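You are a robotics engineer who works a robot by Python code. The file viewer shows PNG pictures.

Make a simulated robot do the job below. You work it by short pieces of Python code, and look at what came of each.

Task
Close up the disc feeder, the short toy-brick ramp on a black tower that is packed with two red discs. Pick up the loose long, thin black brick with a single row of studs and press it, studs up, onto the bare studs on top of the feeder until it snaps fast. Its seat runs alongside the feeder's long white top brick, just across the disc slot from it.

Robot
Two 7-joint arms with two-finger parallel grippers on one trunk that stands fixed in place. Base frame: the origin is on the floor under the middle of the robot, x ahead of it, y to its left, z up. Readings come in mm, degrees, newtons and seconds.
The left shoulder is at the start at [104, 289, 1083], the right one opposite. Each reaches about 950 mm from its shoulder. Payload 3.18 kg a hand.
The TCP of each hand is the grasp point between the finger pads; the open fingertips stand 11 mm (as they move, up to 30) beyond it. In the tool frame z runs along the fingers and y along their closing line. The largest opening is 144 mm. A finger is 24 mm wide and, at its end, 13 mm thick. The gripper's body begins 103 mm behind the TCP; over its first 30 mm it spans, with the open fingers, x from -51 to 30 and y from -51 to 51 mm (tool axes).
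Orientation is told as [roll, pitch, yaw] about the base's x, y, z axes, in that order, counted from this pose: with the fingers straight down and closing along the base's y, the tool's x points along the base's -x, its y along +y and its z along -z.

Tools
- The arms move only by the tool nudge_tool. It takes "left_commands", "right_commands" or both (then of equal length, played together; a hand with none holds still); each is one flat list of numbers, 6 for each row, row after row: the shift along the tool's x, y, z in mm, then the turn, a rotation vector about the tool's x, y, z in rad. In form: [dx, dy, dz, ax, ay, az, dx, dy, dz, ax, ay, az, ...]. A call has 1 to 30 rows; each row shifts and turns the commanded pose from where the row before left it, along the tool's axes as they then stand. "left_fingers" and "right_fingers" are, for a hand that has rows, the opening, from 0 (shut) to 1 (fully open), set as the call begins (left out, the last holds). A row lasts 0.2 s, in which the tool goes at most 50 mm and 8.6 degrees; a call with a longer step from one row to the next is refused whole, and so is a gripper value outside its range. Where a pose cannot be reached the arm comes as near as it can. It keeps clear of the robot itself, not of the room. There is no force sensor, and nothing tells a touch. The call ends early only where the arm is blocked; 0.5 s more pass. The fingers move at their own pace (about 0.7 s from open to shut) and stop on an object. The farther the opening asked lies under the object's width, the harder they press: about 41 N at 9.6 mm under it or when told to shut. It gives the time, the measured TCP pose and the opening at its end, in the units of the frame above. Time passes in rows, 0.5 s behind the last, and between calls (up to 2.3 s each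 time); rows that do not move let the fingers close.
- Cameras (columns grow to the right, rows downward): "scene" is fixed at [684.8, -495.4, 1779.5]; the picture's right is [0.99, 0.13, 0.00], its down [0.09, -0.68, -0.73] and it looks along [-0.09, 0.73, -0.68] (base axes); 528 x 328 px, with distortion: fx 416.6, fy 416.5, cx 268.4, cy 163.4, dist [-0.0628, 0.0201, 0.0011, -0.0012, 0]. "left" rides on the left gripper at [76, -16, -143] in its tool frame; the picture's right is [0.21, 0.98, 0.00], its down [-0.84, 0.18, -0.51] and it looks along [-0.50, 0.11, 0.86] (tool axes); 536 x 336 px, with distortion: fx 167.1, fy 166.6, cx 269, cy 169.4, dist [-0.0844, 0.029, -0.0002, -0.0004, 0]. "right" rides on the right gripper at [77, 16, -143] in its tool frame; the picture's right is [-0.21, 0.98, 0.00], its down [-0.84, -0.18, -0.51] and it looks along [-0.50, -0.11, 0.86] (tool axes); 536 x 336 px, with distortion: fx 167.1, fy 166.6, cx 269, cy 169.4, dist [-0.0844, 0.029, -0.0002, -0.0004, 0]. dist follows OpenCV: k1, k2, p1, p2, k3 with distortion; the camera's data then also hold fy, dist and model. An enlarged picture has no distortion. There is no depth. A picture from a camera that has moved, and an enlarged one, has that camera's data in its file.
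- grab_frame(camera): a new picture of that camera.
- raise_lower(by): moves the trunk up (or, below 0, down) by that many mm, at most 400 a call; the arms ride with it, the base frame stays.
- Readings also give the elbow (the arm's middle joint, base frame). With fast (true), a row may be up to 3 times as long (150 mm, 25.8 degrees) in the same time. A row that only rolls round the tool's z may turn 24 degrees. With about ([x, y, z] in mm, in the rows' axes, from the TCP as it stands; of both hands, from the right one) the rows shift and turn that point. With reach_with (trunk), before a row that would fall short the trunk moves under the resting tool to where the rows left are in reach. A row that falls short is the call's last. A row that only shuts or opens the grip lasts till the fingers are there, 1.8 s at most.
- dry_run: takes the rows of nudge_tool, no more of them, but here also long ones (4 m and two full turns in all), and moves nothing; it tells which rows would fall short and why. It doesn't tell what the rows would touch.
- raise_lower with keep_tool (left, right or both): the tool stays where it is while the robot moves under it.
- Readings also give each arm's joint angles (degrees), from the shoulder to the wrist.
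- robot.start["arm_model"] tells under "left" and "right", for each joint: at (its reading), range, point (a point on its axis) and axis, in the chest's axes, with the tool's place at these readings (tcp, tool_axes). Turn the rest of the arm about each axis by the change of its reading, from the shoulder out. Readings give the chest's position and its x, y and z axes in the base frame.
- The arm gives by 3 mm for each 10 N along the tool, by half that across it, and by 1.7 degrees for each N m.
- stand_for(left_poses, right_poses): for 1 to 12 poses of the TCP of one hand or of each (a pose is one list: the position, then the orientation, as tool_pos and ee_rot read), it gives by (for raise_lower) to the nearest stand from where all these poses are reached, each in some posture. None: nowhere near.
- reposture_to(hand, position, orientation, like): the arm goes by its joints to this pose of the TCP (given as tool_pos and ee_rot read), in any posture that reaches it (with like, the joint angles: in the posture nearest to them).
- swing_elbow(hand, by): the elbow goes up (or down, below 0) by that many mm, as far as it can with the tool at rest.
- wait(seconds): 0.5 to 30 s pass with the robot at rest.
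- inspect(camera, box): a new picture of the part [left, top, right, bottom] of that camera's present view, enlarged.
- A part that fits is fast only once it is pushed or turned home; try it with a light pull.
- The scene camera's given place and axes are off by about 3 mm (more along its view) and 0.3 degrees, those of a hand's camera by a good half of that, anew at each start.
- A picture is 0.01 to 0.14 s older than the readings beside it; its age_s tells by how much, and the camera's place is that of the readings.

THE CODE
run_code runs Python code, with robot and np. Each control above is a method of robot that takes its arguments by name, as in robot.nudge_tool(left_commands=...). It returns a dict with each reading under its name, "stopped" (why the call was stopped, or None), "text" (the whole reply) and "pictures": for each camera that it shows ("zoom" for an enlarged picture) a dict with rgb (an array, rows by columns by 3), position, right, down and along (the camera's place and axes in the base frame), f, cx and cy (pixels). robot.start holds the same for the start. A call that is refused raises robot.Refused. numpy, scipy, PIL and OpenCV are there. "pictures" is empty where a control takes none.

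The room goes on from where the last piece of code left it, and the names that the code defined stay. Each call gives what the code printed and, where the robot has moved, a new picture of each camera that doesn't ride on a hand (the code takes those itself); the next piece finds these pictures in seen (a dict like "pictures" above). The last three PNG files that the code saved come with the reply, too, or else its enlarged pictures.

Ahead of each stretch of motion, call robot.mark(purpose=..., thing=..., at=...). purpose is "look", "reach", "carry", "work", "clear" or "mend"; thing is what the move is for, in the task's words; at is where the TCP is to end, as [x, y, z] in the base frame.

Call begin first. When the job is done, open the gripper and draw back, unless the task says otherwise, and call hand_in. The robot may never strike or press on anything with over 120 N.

Request:
begin()

```text
The code runs in /workdir/runs/start0.
time_s: 0.0
left_tool_pos: [400.7, 508.3, 1065.4]
left_ee_rot: [0.1, -0.2, 0.1]
left_opening: 144.0
left_joint angles: [31.5, 130.9, -6.1, 113.7, 163.9, -104.2, 46.7]
left_elbow: [65.9, 566.5, 1318.3]
right_tool_pos: [495.2, 11.4, 1059.2]
right_ee_rot: [0.0, 0.0, 0.0]
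right_opening: 143.5
right_joint angles: [135.8, 8.9, -90.8, 89.3, -98.1, 115.6, -137.2]
right_elbow: [416.2, -312.1, 1268.9]
trunk travel left (down, up): [-167.0, 202.0]
chest position: [85.0, -0.5, 1088.5]
chest axes: [[0.9655, 0.0, -0.2604], [0.0, 1.0, 0.0], [0.2604, 0.0, 0.9655]]
at 0 s; pictures: scene
```

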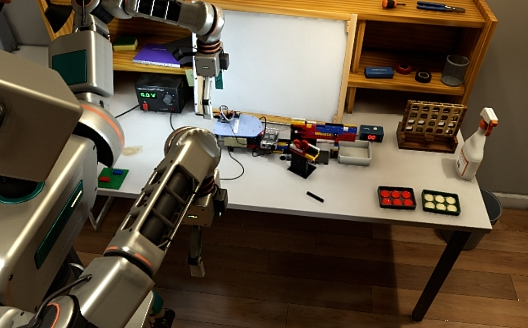

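```python
import json
from PIL import Image
print(robot.start.keys())
print({k:v for k,v in robot.start.items() if k not in ('pictures','text')})
for k,v in robot.start['pictures'].items():
    print(k,{a:b for a,b in v.items() if a!='rgb'})
r=robot.inspect(camera='scene',box=[260,120,348,208])
z=r['pictures']['zoom']; print({a:b for a,b in z.items() if a!='rgb'}, z['rgb'].shape)
Image.fromarray(z['rgb']).save('a.png')
r=robot.grab_frame(camera='right'); Image.fromarray(r['pictures']['right']['rgb']).save('b.png')
r=robot.grab_frame(camera='left'); Image.fromarray(r['pictures']['left']['rgb']).save('c.png')
```

```text
dict_keys(['stopped', 'text', 'time_s', 'left_tool_pos', 'left_ee_rot', 'left_opening', 'left_joint angles', 'left_elbow', 'right_tool_pos', 'right_ee_rot', 'right_opening', 'right_joint angles', 'right_elbow', 'trunk travel left (down, up)', 'chest position', 'chest axes', 'pictures', 'arm_model'])
{'stopped': None, 'time_s': 0.0, 'left_tool_pos': [400.7, 508.3, 1065.4], 'left_ee_rot': [0.1, -0.2, 0.1], 'left_opening': 144.0, 'left_joint angles': [31.5, 130.9, -6.1, 113.7, 163.9, -104.2, 46.7], 'left_elbow': [65.9, 566.5, 1318.3], 'right_tool_pos': [495.2, 11.4, 1059.2], 'right_ee_rot': [0.0, 0.0, 0.0], 'right_opening': 143.5, 'right_joint angles': [135.8, 8.9, -90.8, 89.3, -98.1, 115.6, -137.2], 'right_elbow': [416.2, -312.1, 1268.9], 'trunk travel left (down, up)': [-167.0, 202.0], 'chest position': [85.0, -0.5, 1088.5], 'chest axes': [[0.9655, 0.0, -0.2604], [0.0, 1.0, 0.0], [0.2604, 0.0, 0.9655]], 'arm_model': {'left': {'at': [31.51, 130.9, -6.08, 113.68, 163.86, -104.19, 46.7], 'range': [[-66.0, 170.0], [-23.0, 147.0], [-147.0, 147.0], [2.0, 144.0], [-164.0, 164.0], [-164.0, 164.0], [-172.0, 172.0]], 'point': [[20.0, 215.6, 0.0], [20.0, 288.6, 0.0],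 [-17.3, 371.1, 61.0], [-76.7, 565.9, 217.3], [27.0, 562.6, 259.3], [244.6, 507.7, 302.5], [259.0, 507.7, 249.4]], 'axis': [[0.0, -1.0, 0.0], [0.8526, 0.0, 0.5226], [0.3422, -0.7558, -0.5582], [0.3025, 0.6511, -0.6961], [-0.9521, 0.2401, -0.1892], [-0.7384, -0.5948, 0.3178], [-0.2616, -0.0005, 0.9652]], 'slides': [False, False, False, False, False, False, False], 'tcp': [310.2, 507.8, 60.3], 'tool_axes': [[-0.9652, -0.0009, -0.2616], [-0.001, 1.0, 0.0003], [0.2616, 0.0005, -0.9652]]}, 'right': {'at': [135.76, 8.92, -90.77, 89.26, -98.12, 115.61, -137.18], 'range': [[-66.0, 170.0], [-23.0, 147.0], [-147.0, 147.0], [2.0, 144.0], [-164.0, 164.0], [-164.0, 164.0], [-172.0, 172.0]], 'point': [[20.0, -215.6, 0.0], [20.0, -288.6, 0.0], [95.3, -305.5, 77.3], [274.6, -314.1, 260.8], [309.7, -213.4, 294.8], [338.7, 11.8, 320.2], [353.0, 11.8, 267.0]], 'axis': [[0.0, -1.0, 0.0], [0.7164, 0.0, -0.6977], [0.6892, -0.1551, 0.7078], [-0.7149, 0.0133, 0.6991], [0.1268, 0.9857, 0.1109], [-0.4386, 0.6353, -0.6356], [0.2595, 0.0002, -0.9657]], 'slides': [False, False, False, False, False, False, False], 'tcp': [403.8, 11.9, 77.8], 'tool_axes': [[-0.9657, 0.0001, -0.2595], [0.0, 1.0, 0.0002], [0.2595, 0.0002, -0.9657]]}}}
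scene {'position': array([ 684.8, -495.4, 1779.5]), 'right': array([0.9917, 0.1283, 0.    ]), 'down': array([ 0.0874, -0.6757, -0.732 ]), 'along': array([-0.0939,  0.726 , -0.6813]), 'f': 416.6, 'cx': 268.4, 'cy': 163.4, 'fy': 416.5, 'dist': array([-0.0628,  0.0201,  0.0011, -0.0012,  0.    ]), 'model': 'radial', 'age_s': 0.027}
right {'position': array([ 418.5,   28.1, 1201.6]), 'right': array([ 2.091e-01,  9.779e-01, -9.000e-04]), 'down': array([ 0.8442, -0.18  ,  0.5048]), 'along': array([ 0.4934, -0.1063, -0.8632]), 'f': 167.1, 'cx': 269.0, 'cy': 169.4, 'fy': 166.6, 'dist': array([-0.0844,  0.029 , -0.0002, -0.0004,  0.    ]), 'model': 'radial', 'age_s': 0.042}
left {'position': array([ 323. ,  490.7, 1207.5]), 'right': array([-2.087e-01,  9.780e-01,  5.000e-04]), 'down': array([0.8421, 0.1794, 0.5086]), 'along': array([ 0.4974,  0.1065, -0.861 ]), 'f': 167.1, 'cx': 269.0, 'cy': 169.4, 'fy': 166.6, 'dist': array([-0.0844,  0.029 , -0.0002, -0.0004,  0.    ]), 'model': 'radial', 'age_s': 0.03}
{'position': array([ 684.8, -495.4, 1779.5]), 'right': array([0.9917, 0.1283, 0.    ]), 'down': array([ 0.0874, -0.6757, -0.732 ]), 'along': array([-0.0939,  0.726 , -0.6813]), 'f': 1549.5, 'cx': 130.9, 'cy': 161.9, 'age_s': 0.027} (328, 528, 3)
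at 0 s; pictures: a.png, b.png, c.png
```

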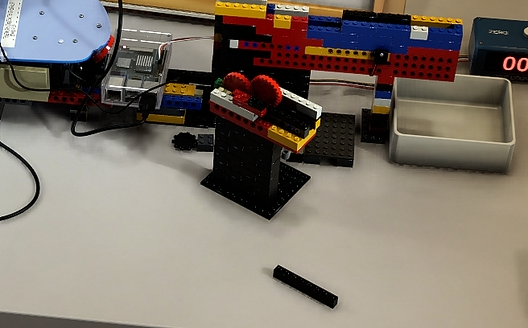

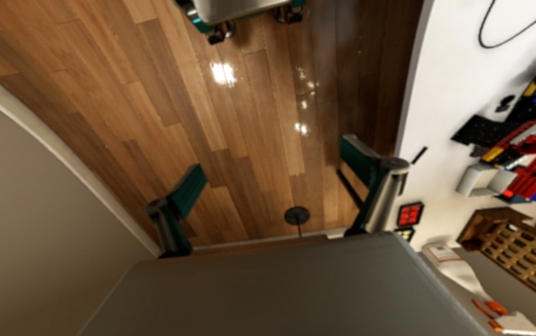

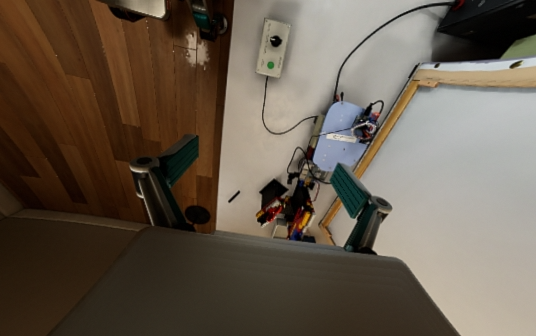

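```python
P={}
def zoom(cam,box,name,scale=2):
    r=robot.inspect(camera=cam,box=box)
    z=r['pictures']['zoom']; P[name]=z
    im=Image.fromarray(z['rgb']); 
    im=im.resize((im.width*scale,im.height*scale),Image.LANCZOS); im.save(name+'.png')
    print(name,{a:b for a,b in z.items() if a!='rgb'}, z['rgb'].shape)
    return z
zoom('scene',[275,132,335,168],'s1')
zoom('scene',[275,150,335,187],'s2')
zoom('scene',[290,180,340,211],'s3')
```

```text
s1 {'position': array([ 684.8, -495.4, 1779.5]), 'right': array([0.9917, 0.1283, 0.    ]), 'down': array([ 0.0874, -0.6757, -0.732 ]), 'along': array([-0.0939,  0.726 , -0.6813]), 'f': 3656.2, 'cx': -58.1, 'cy': 282.3, 'age_s': 0.027} (328, 528, 3)
s2 {'position': array([ 684.8, -495.4, 1779.5]), 'right': array([0.9917, 0.1283, 0.    ]), 'down': array([ 0.0874, -0.6757, -0.732 ]), 'along': array([-0.0939,  0.726 , -0.6813]), 'f': 3656.2, 'cx': -58.1, 'cy': 119.5, 'age_s': 0.027} (328, 528, 3)
s3 {'position': array([ 684.8, -495.4, 1779.5]), 'right': array([0.9917, 0.1283, 0.    ]), 'down': array([ 0.0874, -0.6757, -0.732 ]), 'along': array([-0.0939,  0.726 , -0.6813]), 'f': 4377.7, 'cx': -227.2, 'cy': -173.8, 'age_s': 0.027} (328, 528, 3)
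at 0 s; pictures: s1.png, s2.png, s3.png
```

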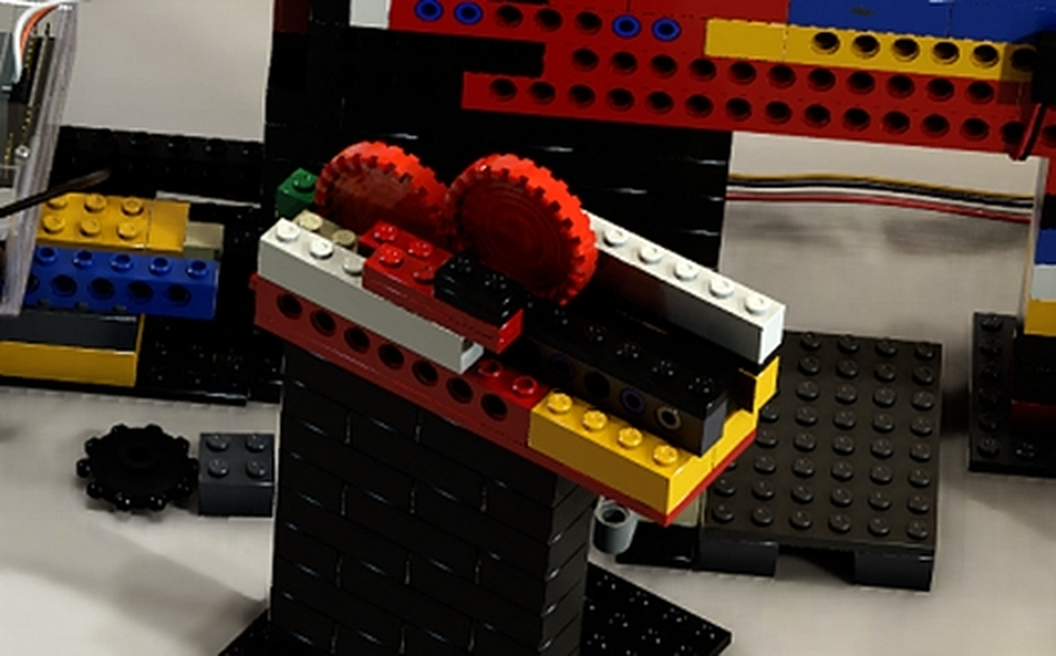

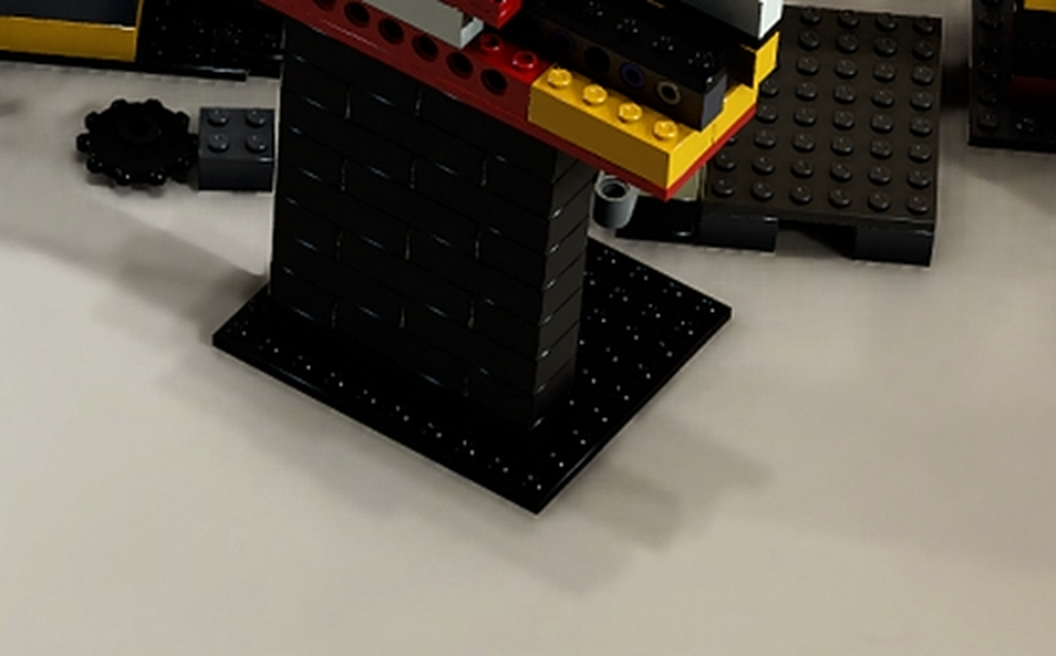

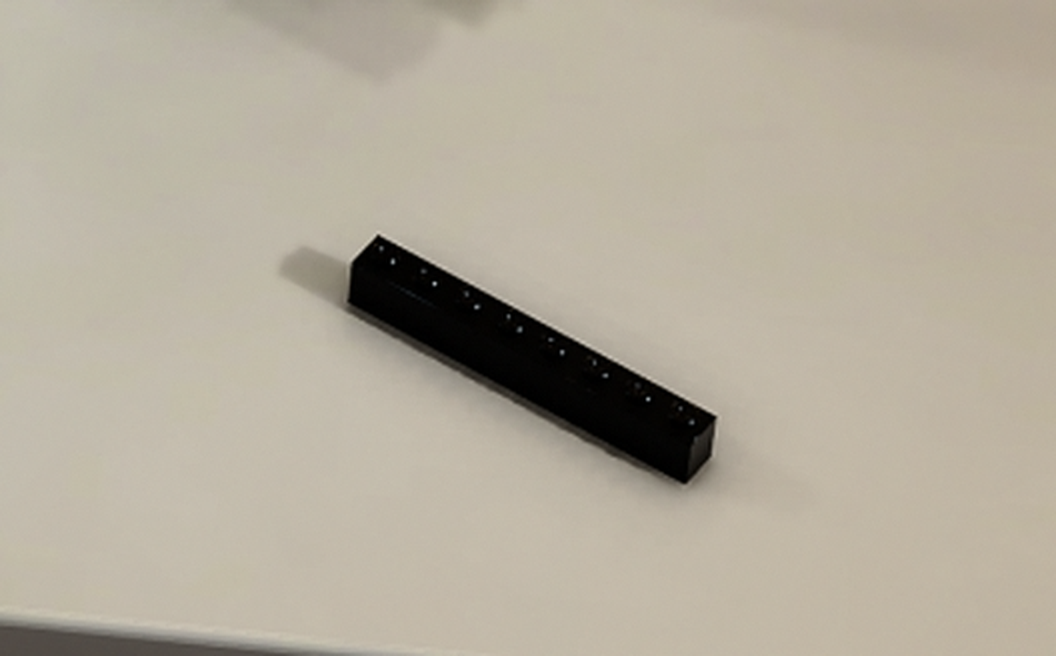

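```python
def show(name,g=0.5,scale=2,crop=None,out=None):
    a=P[name]['rgb'].astype(float)/255
    a=(a**g*255).astype(np.uint8)
    im=Image.fromarray(a)
    if crop: im=im.crop(crop)
    im=im.resize((int(im.width*scale),int(im.height*scale)),Image.LANCZOS); im.save((out or name+'g')+'.png')
zoom('scene',[285,137,325,162],'s4'); show('s4',0.45,2.5)
zoom('right',[400,90,536,175],'r1'); show('r1',0.6,2)
zoom('left',[215,165,335,240],'l1'); show('l1',0.6,2)
import os
for n in ['s4','r1','l1']: os.remove(n+'.png')
```

```text
s4 {'position': array([ 684.8, -495.4, 1779.5]), 'right': array([0.9917, 0.1283, 0.    ]), 'down': array([ 0.0874, -0.6757, -0.732 ]), 'along': array([-0.0939,  0.726 , -0.6813]), 'f': 5473.0, 'cx': -217.6, 'cy': 347.2, 'age_s': 0.027} (328, 528, 3)
r1 {'position': array([ 418.5,   28.1, 1201.6]), 'right': array([ 2.091e-01,  9.779e-01, -9.000e-04]), 'down': array([ 0.8442, -0.18  ,  0.5048]), 'along': array([ 0.4934, -0.1063, -0.8632]), 'f': 612.7, 'cx': -483.7, 'cy': 309.6, 'age_s': 0.042} (332, 536, 3)
l1 {'position': array([ 323. ,  490.7, 1207.5]), 'right': array([-2.087e-01,  9.780e-01,  5.000e-04]), 'down': array([0.8421, 0.1794, 0.5086]), 'along': array([ 0.4974,  0.1065, -0.861 ]), 'f': 717.8, 'cx': 240.7, 'cy': 18.9, 'age_s': 0.03} (332, 536, 3)
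at 0 s; pictures: s4g.png, r1g.png, l1g.png
```

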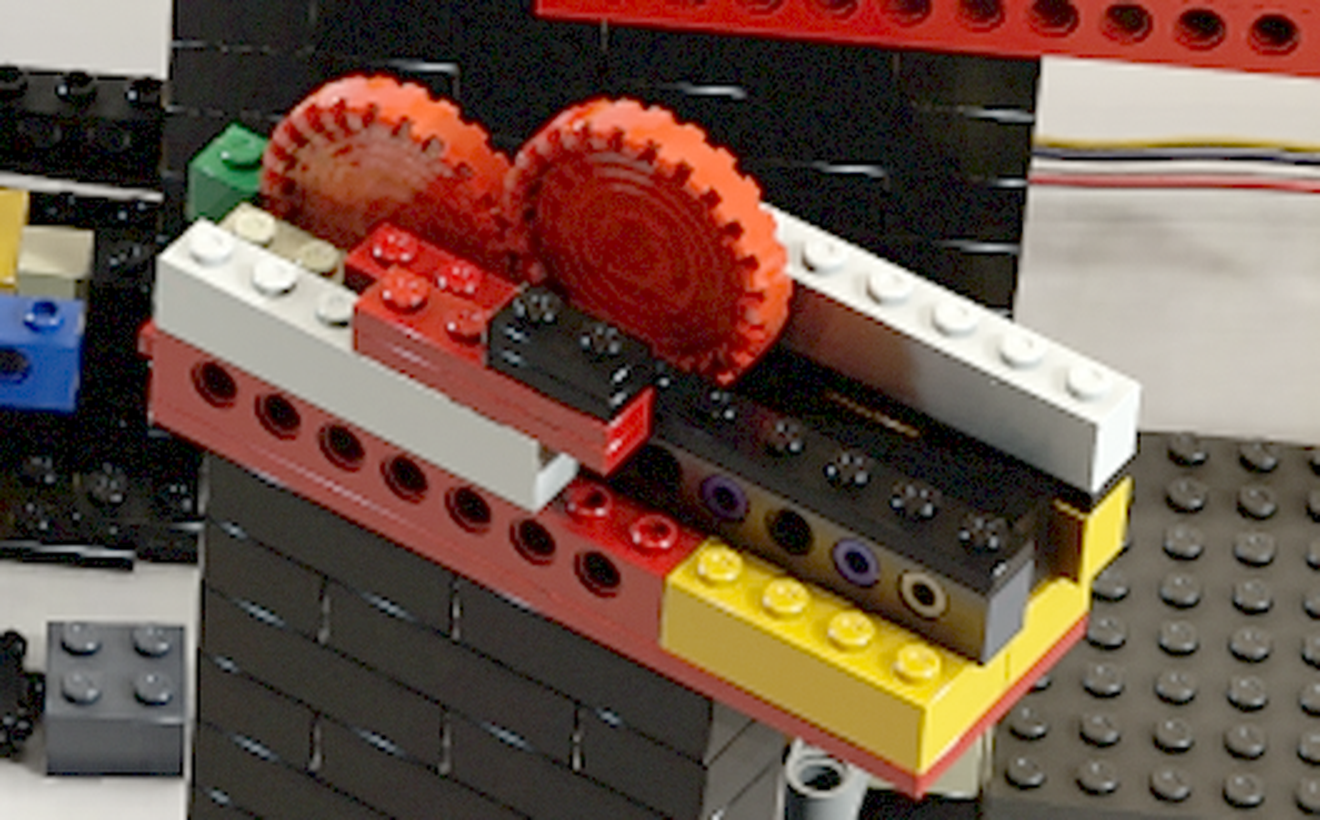

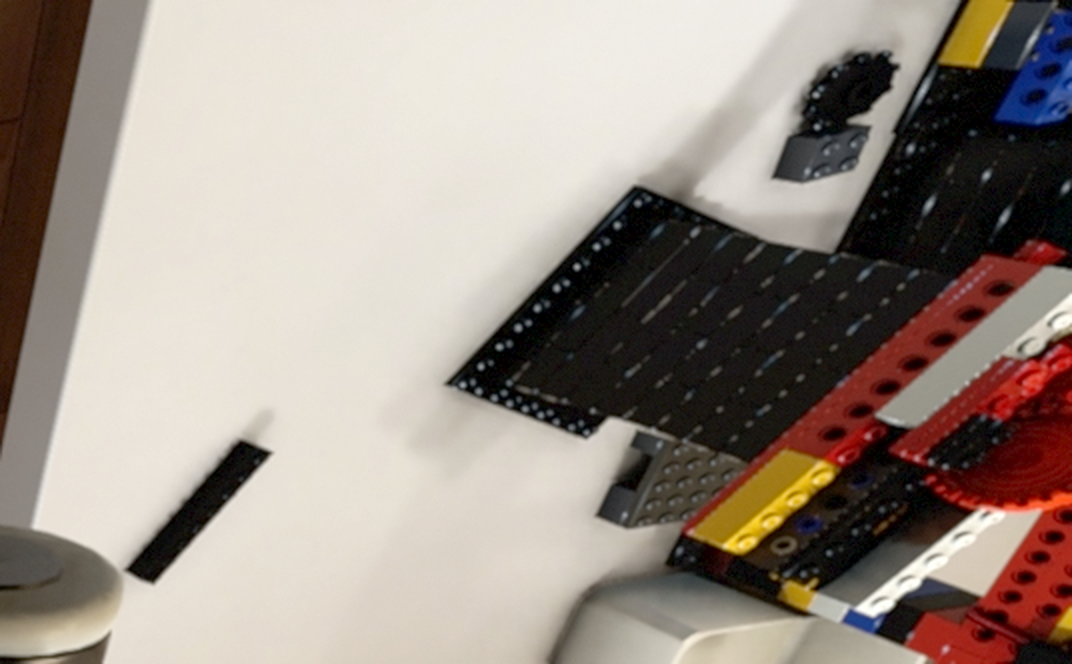

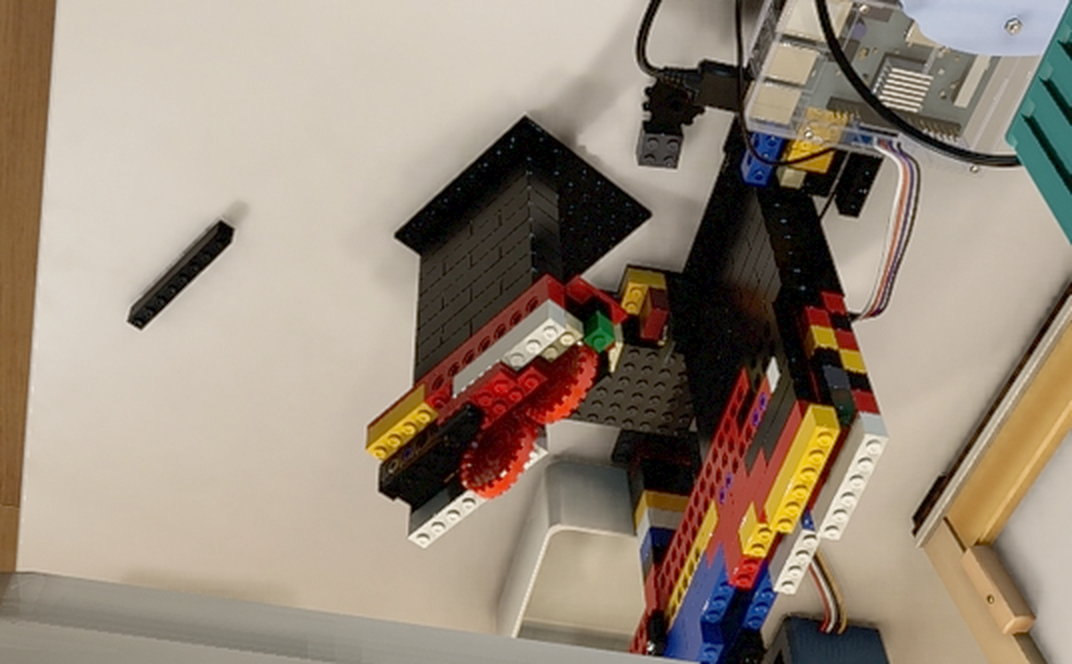

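```python
zoom('left',[250,192,292,230],'l2',1); show('l2',0.5,2.5)
zoom('right',[478,115,536,175],'r2',1); show('r2',0.5,2.5)
zoom('scene',[298,142,324,162],'s5',1); show('s5',0.4,2.5)
for n in ['s5','r2','l2']: os.remove(n+'.png')
```

```text
l2 {'position': array([ 323. ,  490.7, 1207.5]), 'right': array([-2.087e-01,  9.780e-01,  5.000e-04]), 'down': array([0.8421, 0.1794, 0.5086]), 'along': array([ 0.4974,  0.1065, -0.861 ]), 'f': 1426.3, 'cx': 250.4, 'cy': -193.8, 'age_s': 0.03} (332, 536, 3)
r2 {'position': array([ 418.5,   28.1, 1201.6]), 'right': array([ 2.091e-01,  9.779e-01, -9.000e-04]), 'down': array([ 0.8442, -0.18  ,  0.5048]), 'along': array([ 0.4934, -0.1063, -0.8632]), 'f': 867.9, 'cx': -1016.8, 'cy': 300.4, 'age_s': 0.042} (332, 536, 3)
s5 {'position': array([ 684.8, -495.4, 1779.5]), 'right': array([0.9917, 0.1283, 0.    ]), 'down': array([ 0.0874, -0.6757, -0.732 ]), 'along': array([-0.0939,  0.726 , -0.6813]), 'f': 6331.6, 'cx': -384.5, 'cy': 338.0, 'age_s': 0.027} (328, 528, 3)
at 0 s; pictures: l2g.png, r2g.png, s5g.png
```

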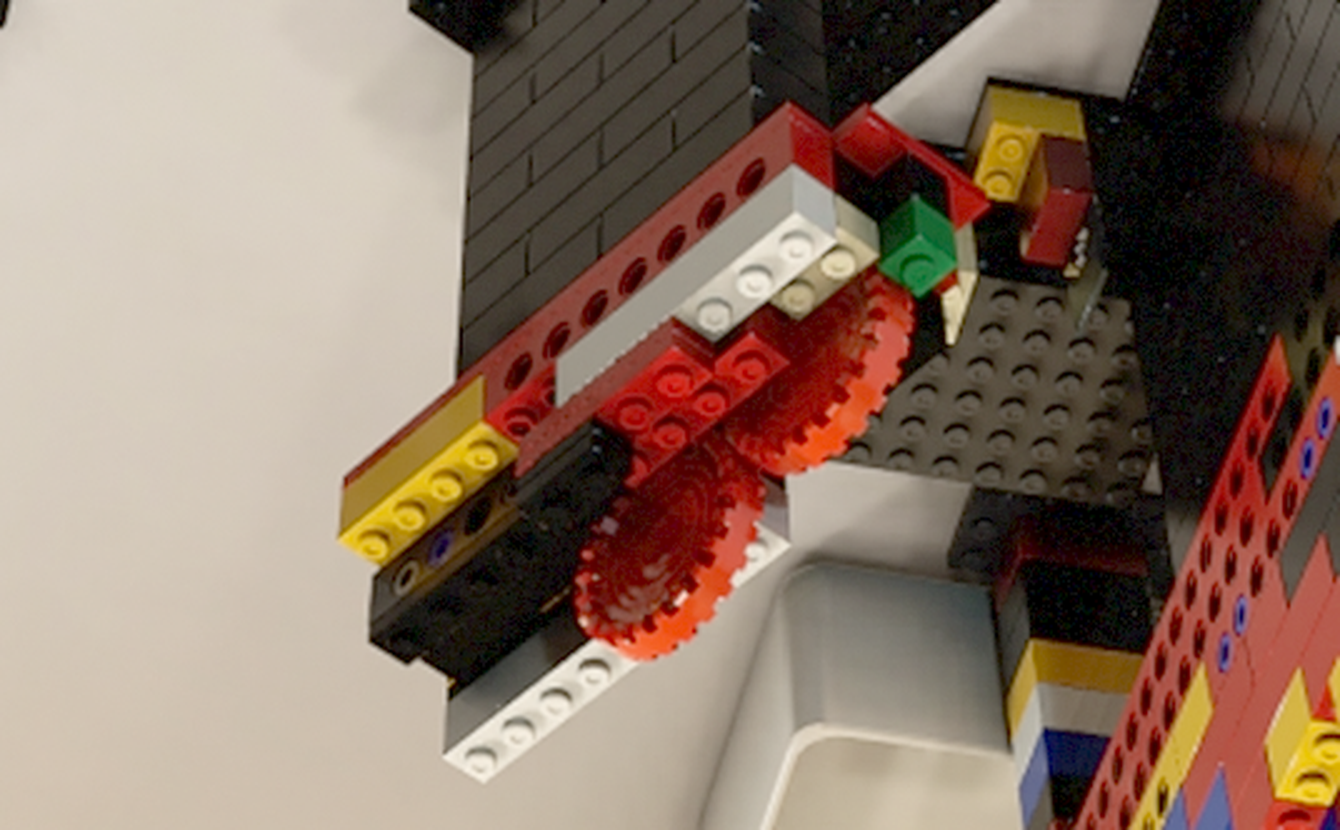

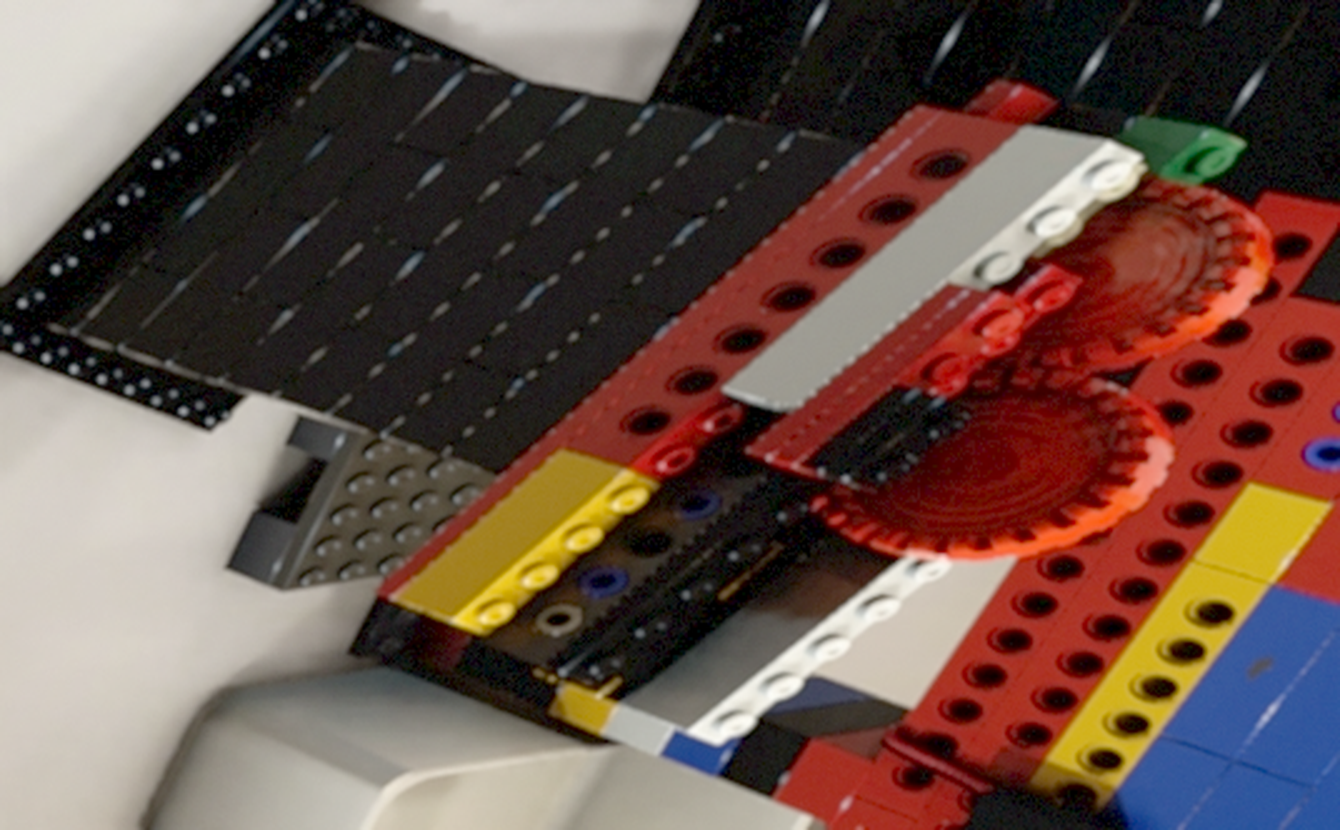

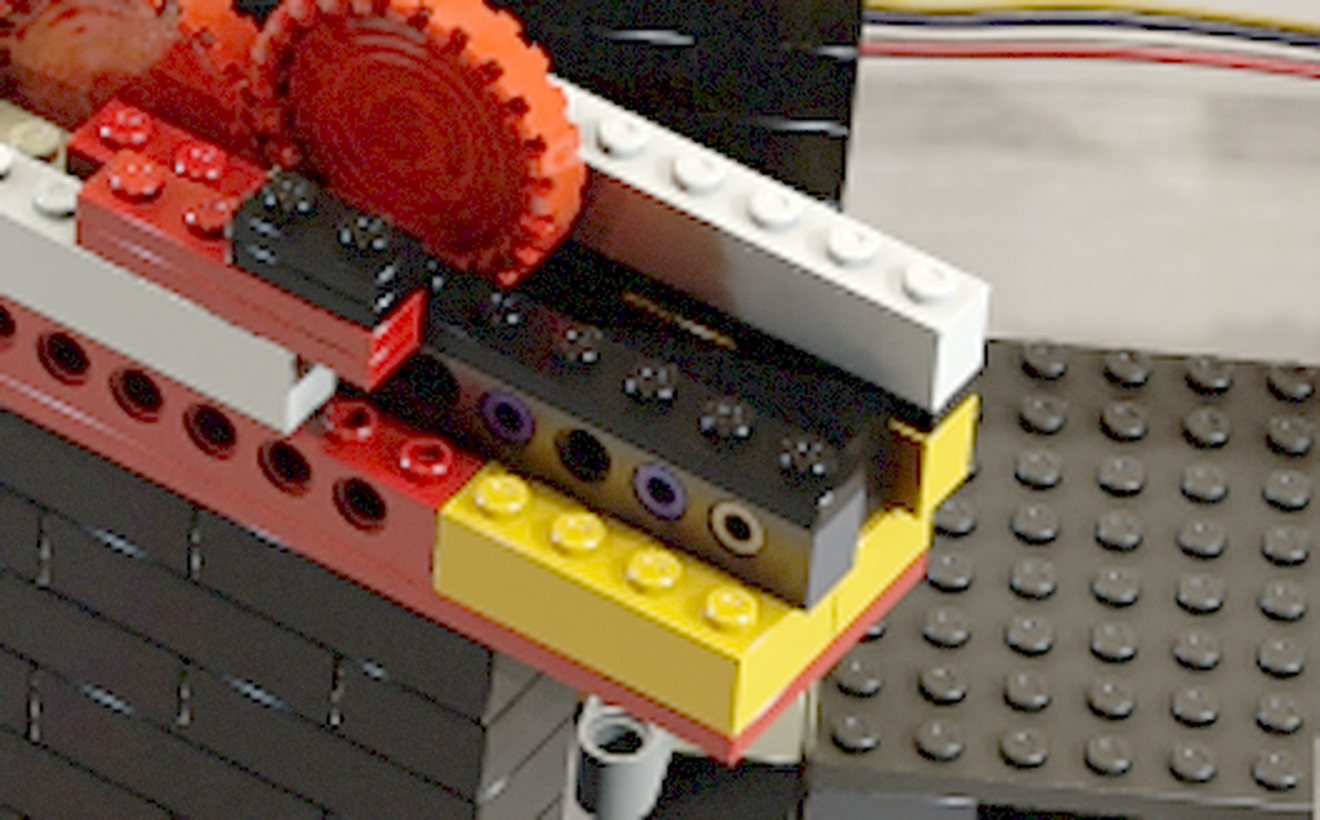

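```python
from scipy.spatial.transform import Rotation as Rot
from scipy.optimize import least_squares
import cv2
def camR(z): 
    R=np.array([z['right'],z['down'],z['along']],float); U,S,V=np.linalg.svd(R); return U@V
def proj(z,X,d=None):
    X=np.atleast_2d(X); R=camR(z); p=np.array(z['position'],float)
    if d is not None:
        p=p+d[:3]; R=R@Rot.from_rotvec(d[3:]).as_matrix().T
    c=(X-p)@R.T
    return np.c_[z['f']*c[:,0]/c[:,2]+z['cx'], z['f']*c[:,1]/c[:,2]+z['cy']]
def ray(z,px):
    R=camR(z); d=np.array([(px[0]-z['cx'])/z['f'],(px[1]-z['cy'])/z['f'],1])@R
    return np.array(z['position'],float), d/np.linalg.norm(d)
def un(px,s): return (np.array(px,float)+0.5)/s-0.5
def tri(lst):
    A=np.zeros((3,3));b=np.zeros(3)
    rs=[ray(P[n],un(px,s)) for n,px,s in lst]
    for o,d in rs:
        M=np.eye(3)-np.outer(d,d);A+=M;b+=M@o
    X=np.linalg.solve(A,b)
    return X,[round(float(np.linalg.norm(np.cross(X-o,d))),2) for o,d in rs]
pts={
'Y8':[('s4',(718,564)),('l2',(483,455)),('r2',(630,498))],
'Y9':[('s4',(784,596)),('l2',(447,486)),('r2',(585,537))],
'Y10':[('s4',(850,628)),('l2',(410,516)),('r2',(541,575))],
'Y11':[('s4',(917,661)),('l2',(374,546)),('r2',(496,613))],
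'W0':[('s4',(210,241)),('l2',(797,246)),('r2',(1112,174))],
'W1':[('s4',(273,273)),('l2',(756,282)),('r2',(1055,222))],
'W2':[('s4',(336,305)),('l2',(715,317)),('r2',(1000,268))],
'L11':[('s4',(1087,378)),('l2',(480,763)),('r2',(736,724))],
'L10':[('s4',(1021,346)),('l2',(518,733)),('r2',(783,686))],
'L9':[('s4',(954,314)),('l2',(557,703)),('r2',(831,647))],
'L8':[('s4',(888,283)),('l2',(596,673)),('r2',(881,608))],
'R3':[('s4',(403,288)),('l2',(675,381)),('r2',(1000,325))],
'R4':[('s4',(466,321)),('l2',(634,413)),('r2',(948,372))],
'Rb2':[('s4',(394,243)),('l2',(752,366)),('r2',(1050,295))],
'Rb3':[('s4',(457,274)),('l2',(711,402))],
'T0':[('s4',(254,223)),('l2',(839,263))],
'T1':[('s4',(316,254)),('l2',(798,297))],
'G':[('s4',(243,150)),('l2',(917,272)),('r2',(1210,160))],
}
T={}
for k,l in pts.items():
    X,e=tri([(n,p,2.5) for n,p in l]);T[k]=X;print(k,X.round(1),e)
for a,b in [('Y8','Y11'),('W0','W2'),('L8','L11'),('W0','Y11')]:
    d=T[b]-T[a];print(a,b,d.round(2),np.linalg.norm(d))
# brick & base corners
print(tri([('s2',(537,514),2),('r1',(446,383),2)]))
print(tri([('s2',(212,345),2),('l1',(526,115),2),('r1',(636,185),2)]))
print(tri([('s3',(685,485),2),('r1',(127,570),2),('l1',(127,318),2)]))
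print(tri([('s3',(347,302),2),('r1',(242,439),2),('l1',(222,221),2)]))
```

```text
Y8 [681.7 546.3 851.6] [6.57, 1.99, 7.0]
Y9 [688.7 542.5 851.5] [6.53, 1.98, 7.0]
Y10 [695.5 538.5 851.5] [6.51, 2.01, 6.96]
Y11 [702.5 534.5 851.3] [6.53, 2.03, 7.02]
W0 [626.9 577.6 861.9] [6.89, 2.02, 7.11]
W1 [633.9 573.7 861.8] [6.84, 1.91, 7.18]
W2 [640.8 569.7 861.7] [6.78, 1.81, 7.19]
L11 [716.9 553.4 874.1] [6.73, 2.2, 6.99]
L10 [710.1 557.5 874. ] [6.8, 2.23, 7.0]
L9 [703.2 561.6 874. ] [6.86, 2.21, 7.06]
L8 [696.4 565.6 874. ] [6.84, 2.23, 7.05]
R3 [647.6 565.8 867.7] [6.92, 2.03, 7.22]
R4 [654.5 561.7 867.8] [6.81, 2.25, 7.27]
Rb2 [645.9 576.  864.7] [7.14, 2.04, 7.27]
Rb3 [648.3 572.5 869.8] [2.43, 2.43]
T0 [626.6 584.5 864.2] [2.45, 2.45]
T1 [633.4 580.7 864. ] [2.36, 2.36]
G [629.  594.2 860.4] [6.97, 1.72, 7.1]
Y8 Y11 [ 20.76 -11.73  -0.31] 23.84446103174202
W0 W2 [13.89 -7.9  -0.14] 15.981180061325471
L8 L11 [ 20.54 -12.12   0.1 ] 23.851240322026797
W0 Y11 [ 75.53 -43.05 -10.54] 87.57667017413111
(array([682.38917846, 520.71010697, 760.32769543]), [5.51, 5.51])
(array([616.98105875, 569.47823204, 751.99188555]), [6.17, 1.53, 7.19])
(array([747.03385622, 428.58534007, 752.15837872]), [4.33, 5.79, 2.74])
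(array([692.86441456, 461.27424122, 749.94344269]), [5.45, 6.83, 2.1])
at 0 s; pictures: none, as the robot has not moved
```

```python
for k,l in pts.items():
    l2=[(n,p,2.5) for n,p in l if n!='s4']
    if len(l2)==2: print(k,*tri(l2))
# model: u along, v across, w up ; origin: stud (0,0), w=0 at top of the red base plate
M={}
for i in range(8,12): M['Y%d'%i]=(8*i,0,9.6+1.7); M['L%d'%i]=(8*i,24,9.6*3+3.2+1.7)
for i in range(3): M['W%d'%i]=(8*i,0,19.2+1.7)
M['R3']=(24,0,25.6+1.7);M['R4']=(32,0,25.6+1.7);M['Rb2']=(16,8,25.6+1.7);M['Rb3']=(24,8,25.6+1.7)
M['T0']=(0,8,19.2+1.7);M['T1']=(8,8,19.2+1.7)
def FW(x,Q):
    return np.atleast_2d(Q)@Rot.from_euler('z',x[3]).as_matrix().T+x[:3]
cams={'s4':0,'l2':1,'r2':2}
sig=[(3,np.radians(.3)),(1.7,np.radians(.17)),(1.7,np.radians(.17))]
def res(x,verbose=False):
    r=[]
    for k,l in pts.items():
        if k not in M: continue
        for n,p in l:
            d=x[4+6*cams[n]:10+6*cams[n]]
            e=(proj(P[n],FW(x,M[k]),d)[0]-un(p,2.5))
            if verbose: print(k,n,e.round(1))
            r+=list(e/0.7)
    for i in range(3):
        r+=list(x[4+6*i:7+6*i]/sig[i][0])+list(x[7+6*i:10+6*i]/sig[i][1])
    return np.array(r)
x0=np.r_[627,577,841,np.radians(-30),np.zeros(18)]
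s=least_squares(res,x0,x_scale=np.r_[1,1,1,.01,[1,1,1,.002,.002,.002]*3],loss='soft_l1');xF=s.x
print(xF[:3],np.degrees(xF[3]));
for i in range(3): print(xF[4+6*i:7+6*i].round(1),np.degrees(xF[7+6*i:10+6*i]).round(2))
res(xF,True);
```

```text
Y8 [688.85622998 548.22544861 843.31566511] [1.06, 1.06]
Y9 [695.91168279 544.38560321 843.21002802] [1.03, 1.03]
Y10 [702.776778   540.30766065 843.24802699] [1.03, 1.03]
Y11 [709.96153987 536.3533342  843.02305418] [1.01, 1.01]
W0 [633.31376533 579.94943944 853.42658874] [1.28, 1.28]
W1 [640.59889167 576.11646312 853.26606797] [1.2, 1.2]
W2 [647.68751489 572.15784445 853.21485604] [1.09, 1.09]
L11 [724.56302584 555.44420802 866.14273648] [1.07, 1.07]
L10 [717.61530357 559.51027138 866.03826169] [1.11, 1.11]
L9 [710.69439609 563.66046119 865.90456404] [1.11, 1.11]
L8 [703.77472506 567.74576324 865.92307841] [1.17, 1.17]
R3 [654.47626426 568.11574244 859.31900496] [1.21, 1.21]
R4 [661.5744833  564.06664547 859.39585616] [1.48, 1.48]
Rb2 [652.6496361  578.28265073 856.08276934] [1.14, 1.14]
G [635.39044397 596.88489378 851.81027248] [0.94, 0.94]
[627.00605658 578.50084326 836.7752724 ] -30.830370121004563
[-1.  -0.1 -8.4] [-0.08 -0.2  -0.05]
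[0.7 0.8 0.5] [-0.07  0.17 -0.06]
[-0.3 -0.8  0.5] [ 0.01 -0.14  0.69]
Y8 s4 [0.5 2.3]
Y8 l2 [-4.2  0.2]
Y8 r2 [-3.2  0.8]
Y9 s4 [0.4 2.6]
Y9 l2 [-5.   0.1]
Y9 r2 [-3.6  0.7]
Y10 s4 [0.4 3. ]
Y10 l2 [-5.3  0.3]
Y10 r2 [-4.1  0.8]
Y11 s4 [0.1 3. ]
Y11 l2 [-5.8  0.3]
Y11 r2 [-3.8  0.5]
W0 s4 [0.2 0.6]
W0 l2 [ 0.4 -0.3]
W0 r2 [-0.1  0.6]
W1 s4 [0.3 0.4]
W1 l2 [-0.3 -1. ]
W1 r2 [0.1 0.1]
W2 s4 [0.5 0.3]
W2 l2 [-0.9 -1.5]
W2 r2 [-0. -0.]
L11 s4 [-7.9 -0.3]
L11 l2 [ 0.5 -3.5]
L11 r2 [ 0.4 -4.5]
L10 s4 [-8.2 -0.5]
L10 l2 [ 0.8 -3.3]
L10 r2 [ 1.  -4.4]
L9 s4 [-8.  -0.6]
L9 l2 [ 1.  -3.2]
L9 r2 [ 1.7 -4.3]
L8 s4 [-8. -1.]
L8 l2 [ 1.3 -3.3]
L8 r2 [ 1.9 -4.4]
R3 s4 [0.5 0.7]
R3 l2 [-1.4  0.1]
R3 r2 [0.2 0.3]
R4 s4 [1.1 0.3]
R4 l2 [-1.6  0.6]
R4 r2 [-0.8 -0.8]
Rb2 s4 [-3.3 -9.9]
Rb2 l2 [2.6 5.2]
Rb2 r2 [15.6  0.7]
Rb3 s4 [-2.9 -9.7]
Rb3 l2 [2. 4.]
T0 s4 [ 0.8 -7.9]
T0 l2 [1.2 5.6]
T1 s4 [ 1.2 -7.8]
T1 l2 [0.5 5.5]
at 0 s; pictures: none, as the robot has not moved
```

```python
groups={'Y':['Y8','Y9','Y10','Y11'],'W':['W0','W1','W2'],'L':['L8','L9','L10','L11'],'R':['R3','R4'],'Rb':['Rb2','Rb3'],'T':['T0','T1']}
gl=list(groups)
def res2(x,verbose=False):
    r=[]
    for gi,g in enumerate(gl):
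        off=np.zeros(3) if g=='Y' else x[22+3*(gi-1):25+3*(gi-1)]
        for k in groups[g]:
            for n,p in pts[k]:
                d=x[4+6*cams[n]:10+6*cams[n]]
                e=(proj(P[n],FW(x,np.array(M[k])+off),d)[0]-un(p,2.5))
                if verbose: print(k,n,e.round(1))
                r+=list(e/0.6)
    for i in range(3):
        r+=list(x[4+6*i:7+6*i]/sig[i][0])+list(x[7+6*i:10+6*i]/sig[i][1])
    return np.array(r)
x0=np.r_[627,577,841,np.radians(-30),np.zeros(18+15)]
s=least_squares(res2,x0,x_scale=np.r_[1,1,1,.01,[1,1,1,.002,.002,.002]*3,np.ones(15)]);xF=s.x
print(xF[:3],np.degrees(xF[3]),s.cost);
for i in range(3): print(xF[4+6*i:7+6*i].round(1),np.degrees(xF[7+6*i:10+6*i]).round(2))
for gi,g in enumerate(gl[1:]): print(g,xF[22+3*gi:25+3*gi].round(2), np.array(M[groups[g][0]])+xF[22+3*gi:25+3*gi].round(2))
res2(xF,True);
```

```text
[631.6941637  579.83667353 833.23088176] -30.188504106724327 17.01266274973119
[ 1.7  0.5 -1.6] [-0.38 -0.26 -0.14]
[ 0.5 -0.1  0.7] [ 0.07  0.04 -0.1 ]
[-1.  -0.  -0.2] [-0.02 -0.01  0.12]
W [ 0.41 -0.35  0.41] [ 0.41 -0.35 21.31]
L [ 2.94 -0.17  0.54] [66.94 23.83 34.24]
R [ 0.32 -0.42  0.22] [24.32 -0.42 27.52]
Rb [ 1.76 -0.32 -2.84] [17.76  7.68 24.46]
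T [ 0.54 -0.39 -2.49] [ 0.54  7.61 18.41]
Y8 s4 [ 0.1 -0.3]
Y8 l2 [ 0.3 -0.1]
Y8 r2 [-0.2  0.2]
Y9 s4 [ 0.  -0.2]
Y9 l2 [-0.2 -0.3]
Y9 r2 [-0.2  0.2]
Y10 s4 [ 0. -0.]
Y10 l2 [-0.1 -0.2]
Y10 r2 [-0.3  0.2]
Y11 s4 [-0.2 -0.2]
Y11 l2 [-0.2 -0.2]
Y11 r2 [0.3 0. ]
W0 s4 [-0.3  0. ]
W0 l2 [0.2 0.6]
W0 r2 [-0.8  0.4]
W1 s4 [-0.1 -0.4]
W1 l2 [-0.1 -0.2]
W1 r2 [-0.1 -0. ]
W2 s4 [ 0.2 -0.7]
W2 l2 [-0.2 -0.7]
W2 r2 [ 0.2 -0.1]
L8 s4 [-0.2 -0. ]
L8 l2 [-0.3  0.3]
L8 r2 [ 0. -0.]
L9 s4 [-0.   0.2]
L9 l2 [-0.1  0.2]
L9 r2 [0.2 0.1]
L10 s4 [-0.1  0.1]
L10 l2 [0.2 0.1]
L10 r2 [ 0.  -0.1]
L11 s4 [0.3 0.1]
L11 l2 [ 0.3 -0.2]
L11 r2 [-0.1 -0.2]
R3 s4 [-0.1  0.3]
R3 l2 [-0.2  0. ]
R3 r2 [ 0.2 -0.2]
R4 s4 [ 0.6 -0.4]
R4 l2 [-0.1  0.4]
R4 r2 [-0.3 -1.2]
Rb2 s4 [-0.3  0.7]
Rb2 l2 [0.2 0.7]
Rb2 r2 [1.1 0.6]
Rb3 s4 [0.2 0.8]
Rb3 l2 [ 0.2 -0.6]
T0 s4 [-0.3  0.1]
T0 l2 [0.2 0.1]
T1 s4 [0.2 0. ]
T1 l2 [-0.1 -0. ]
at 0 s; pictures: none, as the robot has not moved
```

```python
D={'s':xF[4:10],'l':xF[10:16],'r':xF[16:22]}
def rayc(n,px,s):
    z=P[n]; d=D[n[0]]; R=camR(z)@Rot.from_rotvec(d[3:]).as_matrix().T
    p=un(px,s); v=np.array([(p[0]-z['cx'])/z['f'],(p[1]-z['cy'])/z['f'],1])@R
    return np.array(z['position'])+d[:3], v/np.linalg.norm(v)
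def tric(lst):
    A=np.zeros((3,3));b=np.zeros(3); rs=[rayc(*l) for l in lst]
    for o,d in rs:
        Mm=np.eye(3)-np.outer(d,d);A+=Mm;b+=Mm@o
    X=np.linalg.solve(A,b)
    return X,[round(float(np.linalg.norm(np.cross(X-o,d))),2) for o,d in rs]
RF=Rot.from_euler('z',xF[3]).as_matrix()
def toF(X): return (X-xF[:3])@RF
def onF(n,px,s,ax,val):
    o,d=rayc(n,px,s); o=toF(o); d=d@RF; t=(val-o[ax])/d[ax]; return o+t*d
for p in [(803,457),(725,420),(650,383),(578,345),(505,310),(432,275),(363,232),(288,195),(198,160),(126,124)]:
    print('seat',onF('s5',p,2.5,1,7.7).round(1))
for nm,l in {'base near':[('s2',(537,514),2),('r1',(446,383),2),('l1',(394,236),2)],'base left':[('s2',(212,345),2),('l1',(526,115),2),('r1',(636,185),2)],
 'base right':[('s2',(731,317),2),('r1',(588,437),2)],
 'brickA':[('s3',(685,485),2),('r1',(127,570),2),('l1',(127,318),2)],'brickB':[('s3',(347,302),2),('r1',(242,439),2),('l1',(222,221),2)],
 'brick top far A':[('s3',(716,416),2),('r1',(153,583),2),('l1',(140,329),2)],'brick top far B':[('s3',(378,234),2),('r1',(271,453),2),('l1',(234,232),2)]}.items():
    X,e=tric(l); print(nm,X.round(1),e,toF(X).round(1))
print('disc centres', onF('s4',(632,255),2.5,1,12.3).round(1), onF('s4',(378,220),2.5,1,12.3).round(1))
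print('disc2',*tric([('s4',(632,255),2.5),('r2',(985,465),2.5)]), toF(tric([('s4',(632,255),2.5),('r2',(985,465),2.5)])[0]))
z=zoom('scene',[292,140,312,154],'s6',1); 
acc=[z['rgb'].astype(float)]
for i in range(5): acc.append(robot.inspect(camera='scene',box=[292,140,312,154])['pictures']['zoom']['rgb'].astype(float))
print(np.abs(acc[0]-acc[1]).mean())
P['s6']['rgb']=np.mean(acc,0); show('s6',0.4,2.5); os.remove('s6.png')
```

```text
seat [89.6  7.7 24. ]
seat [81.5  7.7 23.9]
seat [73.7  7.7 24. ]
seat [66.1  7.7 24.4]
seat [58.5  7.7 24.3]
seat [50.8  7.7 24.3]
seat [43.4  7.7 25.4]
seat [35.4  7.7 25.4]
seat [25.8  7.7 24.5]
seat [18.1  7.7 24.6]
base near [690.4 532.3 742.4] [0.65, 1.16, 1.17] [ 74.6 -11.6 -90.8]
base left [622.2 572.  742.3] [0.6, 0.54, 0.33] [ -4.3 -11.5 -90.9]
base right [726.2 596.2 740.8] [1.05, 1.05] [ 73.5  61.7 -92.5]
brickA [753.1 429.  744. ] [1.66, 2.15, 3.0] [180.8 -69.3 -89.2]
brickB [698.6 462.1 741.3] [0.91, 0.12, 0.87] [117.  -68.1 -91.9]
brick top far A [756.3 436.2 749.8] [0.53, 0.81, 0.41] [179.9 -61.5 -83.5]
brick top far B [701.7 468.8 747.8] [1.25, 1.49, 2.23] [116.3 -60.8 -85.4]
disc centres [43.5 12.3 33.5] [12.8 12.3 22.1]
disc2 [675.38525986 568.86436429 866.90116884] [0.33, 0.33] [43.28290991 12.48571838 33.67028707]
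s6 {'position': array([ 684.8, -495.4, 1779.5]), 'right': array([0.9917, 0.1283, 0.    ]), 'down': array([ 0.0874, -0.6757, -0.732 ]), 'along': array([-0.0939,  0.726 , -0.6813]), 'f': 6331.6, 'cx': -247.4, 'cy': 413.9, 'age_s': 0.027} (328, 528, 3)
0.7304812607785168
at 0 s; pictures: s6g.png
```

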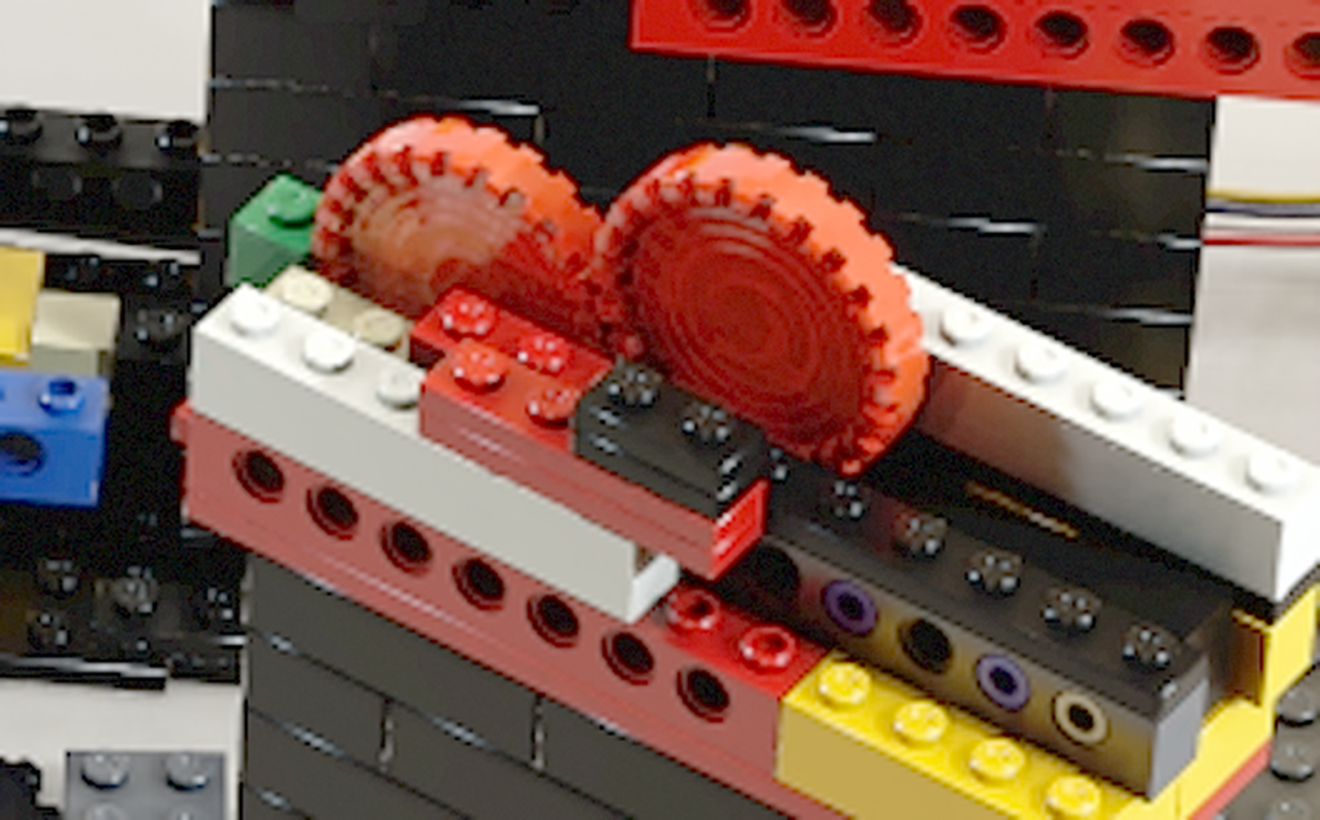

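```python
print(onF('s6',(632,385),2.5,1,-0.4).round(1),onF('s6',(706,422),2.5,1,-0.4).round(1))
zoom('left',[125,120,225,200],'lf1',1); show('lf1',0.6,2)
zoom('left',[315,150,415,230],'lf2',1); show('lf2',0.6,2)
zoom('scene',[175,60,245,125],'sf',1); show('sf',0.6,2)
for n in ['lf1','lf2','sf']: os.remove(n+'.png')
```

```text
[40.4 -0.4 33.7] [48.3 -0.4 33.5]
lf1 {'position': array([ 323. ,  490.7, 1207.5]), 'right': array([-2.087e-01,  9.780e-01,  5.000e-04]), 'down': array([0.8421, 0.1794, 0.5086]), 'along': array([ 0.4974,  0.1065, -0.861 ]), 'f': 655.6, 'cx': 652.9, 'cy': 204.8, 'age_s': 0.03} (332, 536, 3)
lf2 {'position': array([ 323. ,  490.7, 1207.5]), 'right': array([-2.087e-01,  9.780e-01,  5.000e-04]), 'down': array([0.8421, 0.1794, 0.5086]), 'along': array([ 0.4974,  0.1065, -0.861 ]), 'f': 652.5, 'cx': -125.1, 'cy': 79.9, 'age_s': 0.03} (332, 536, 3)
sf {'position': array([ 684.8, -495.4, 1779.5]), 'right': array([0.9917, 0.1283, 0.    ]), 'down': array([ 0.0874, -0.6757, -0.732 ]), 'along': array([-0.0939,  0.726 , -0.6813]), 'f': 2080.6, 'cx': 557.0, 'cy': 520.4, 'age_s': 0.027} (328, 528, 3)
at 0 s; pictures: lf1g.png, lf2g.png, sfg.png
```

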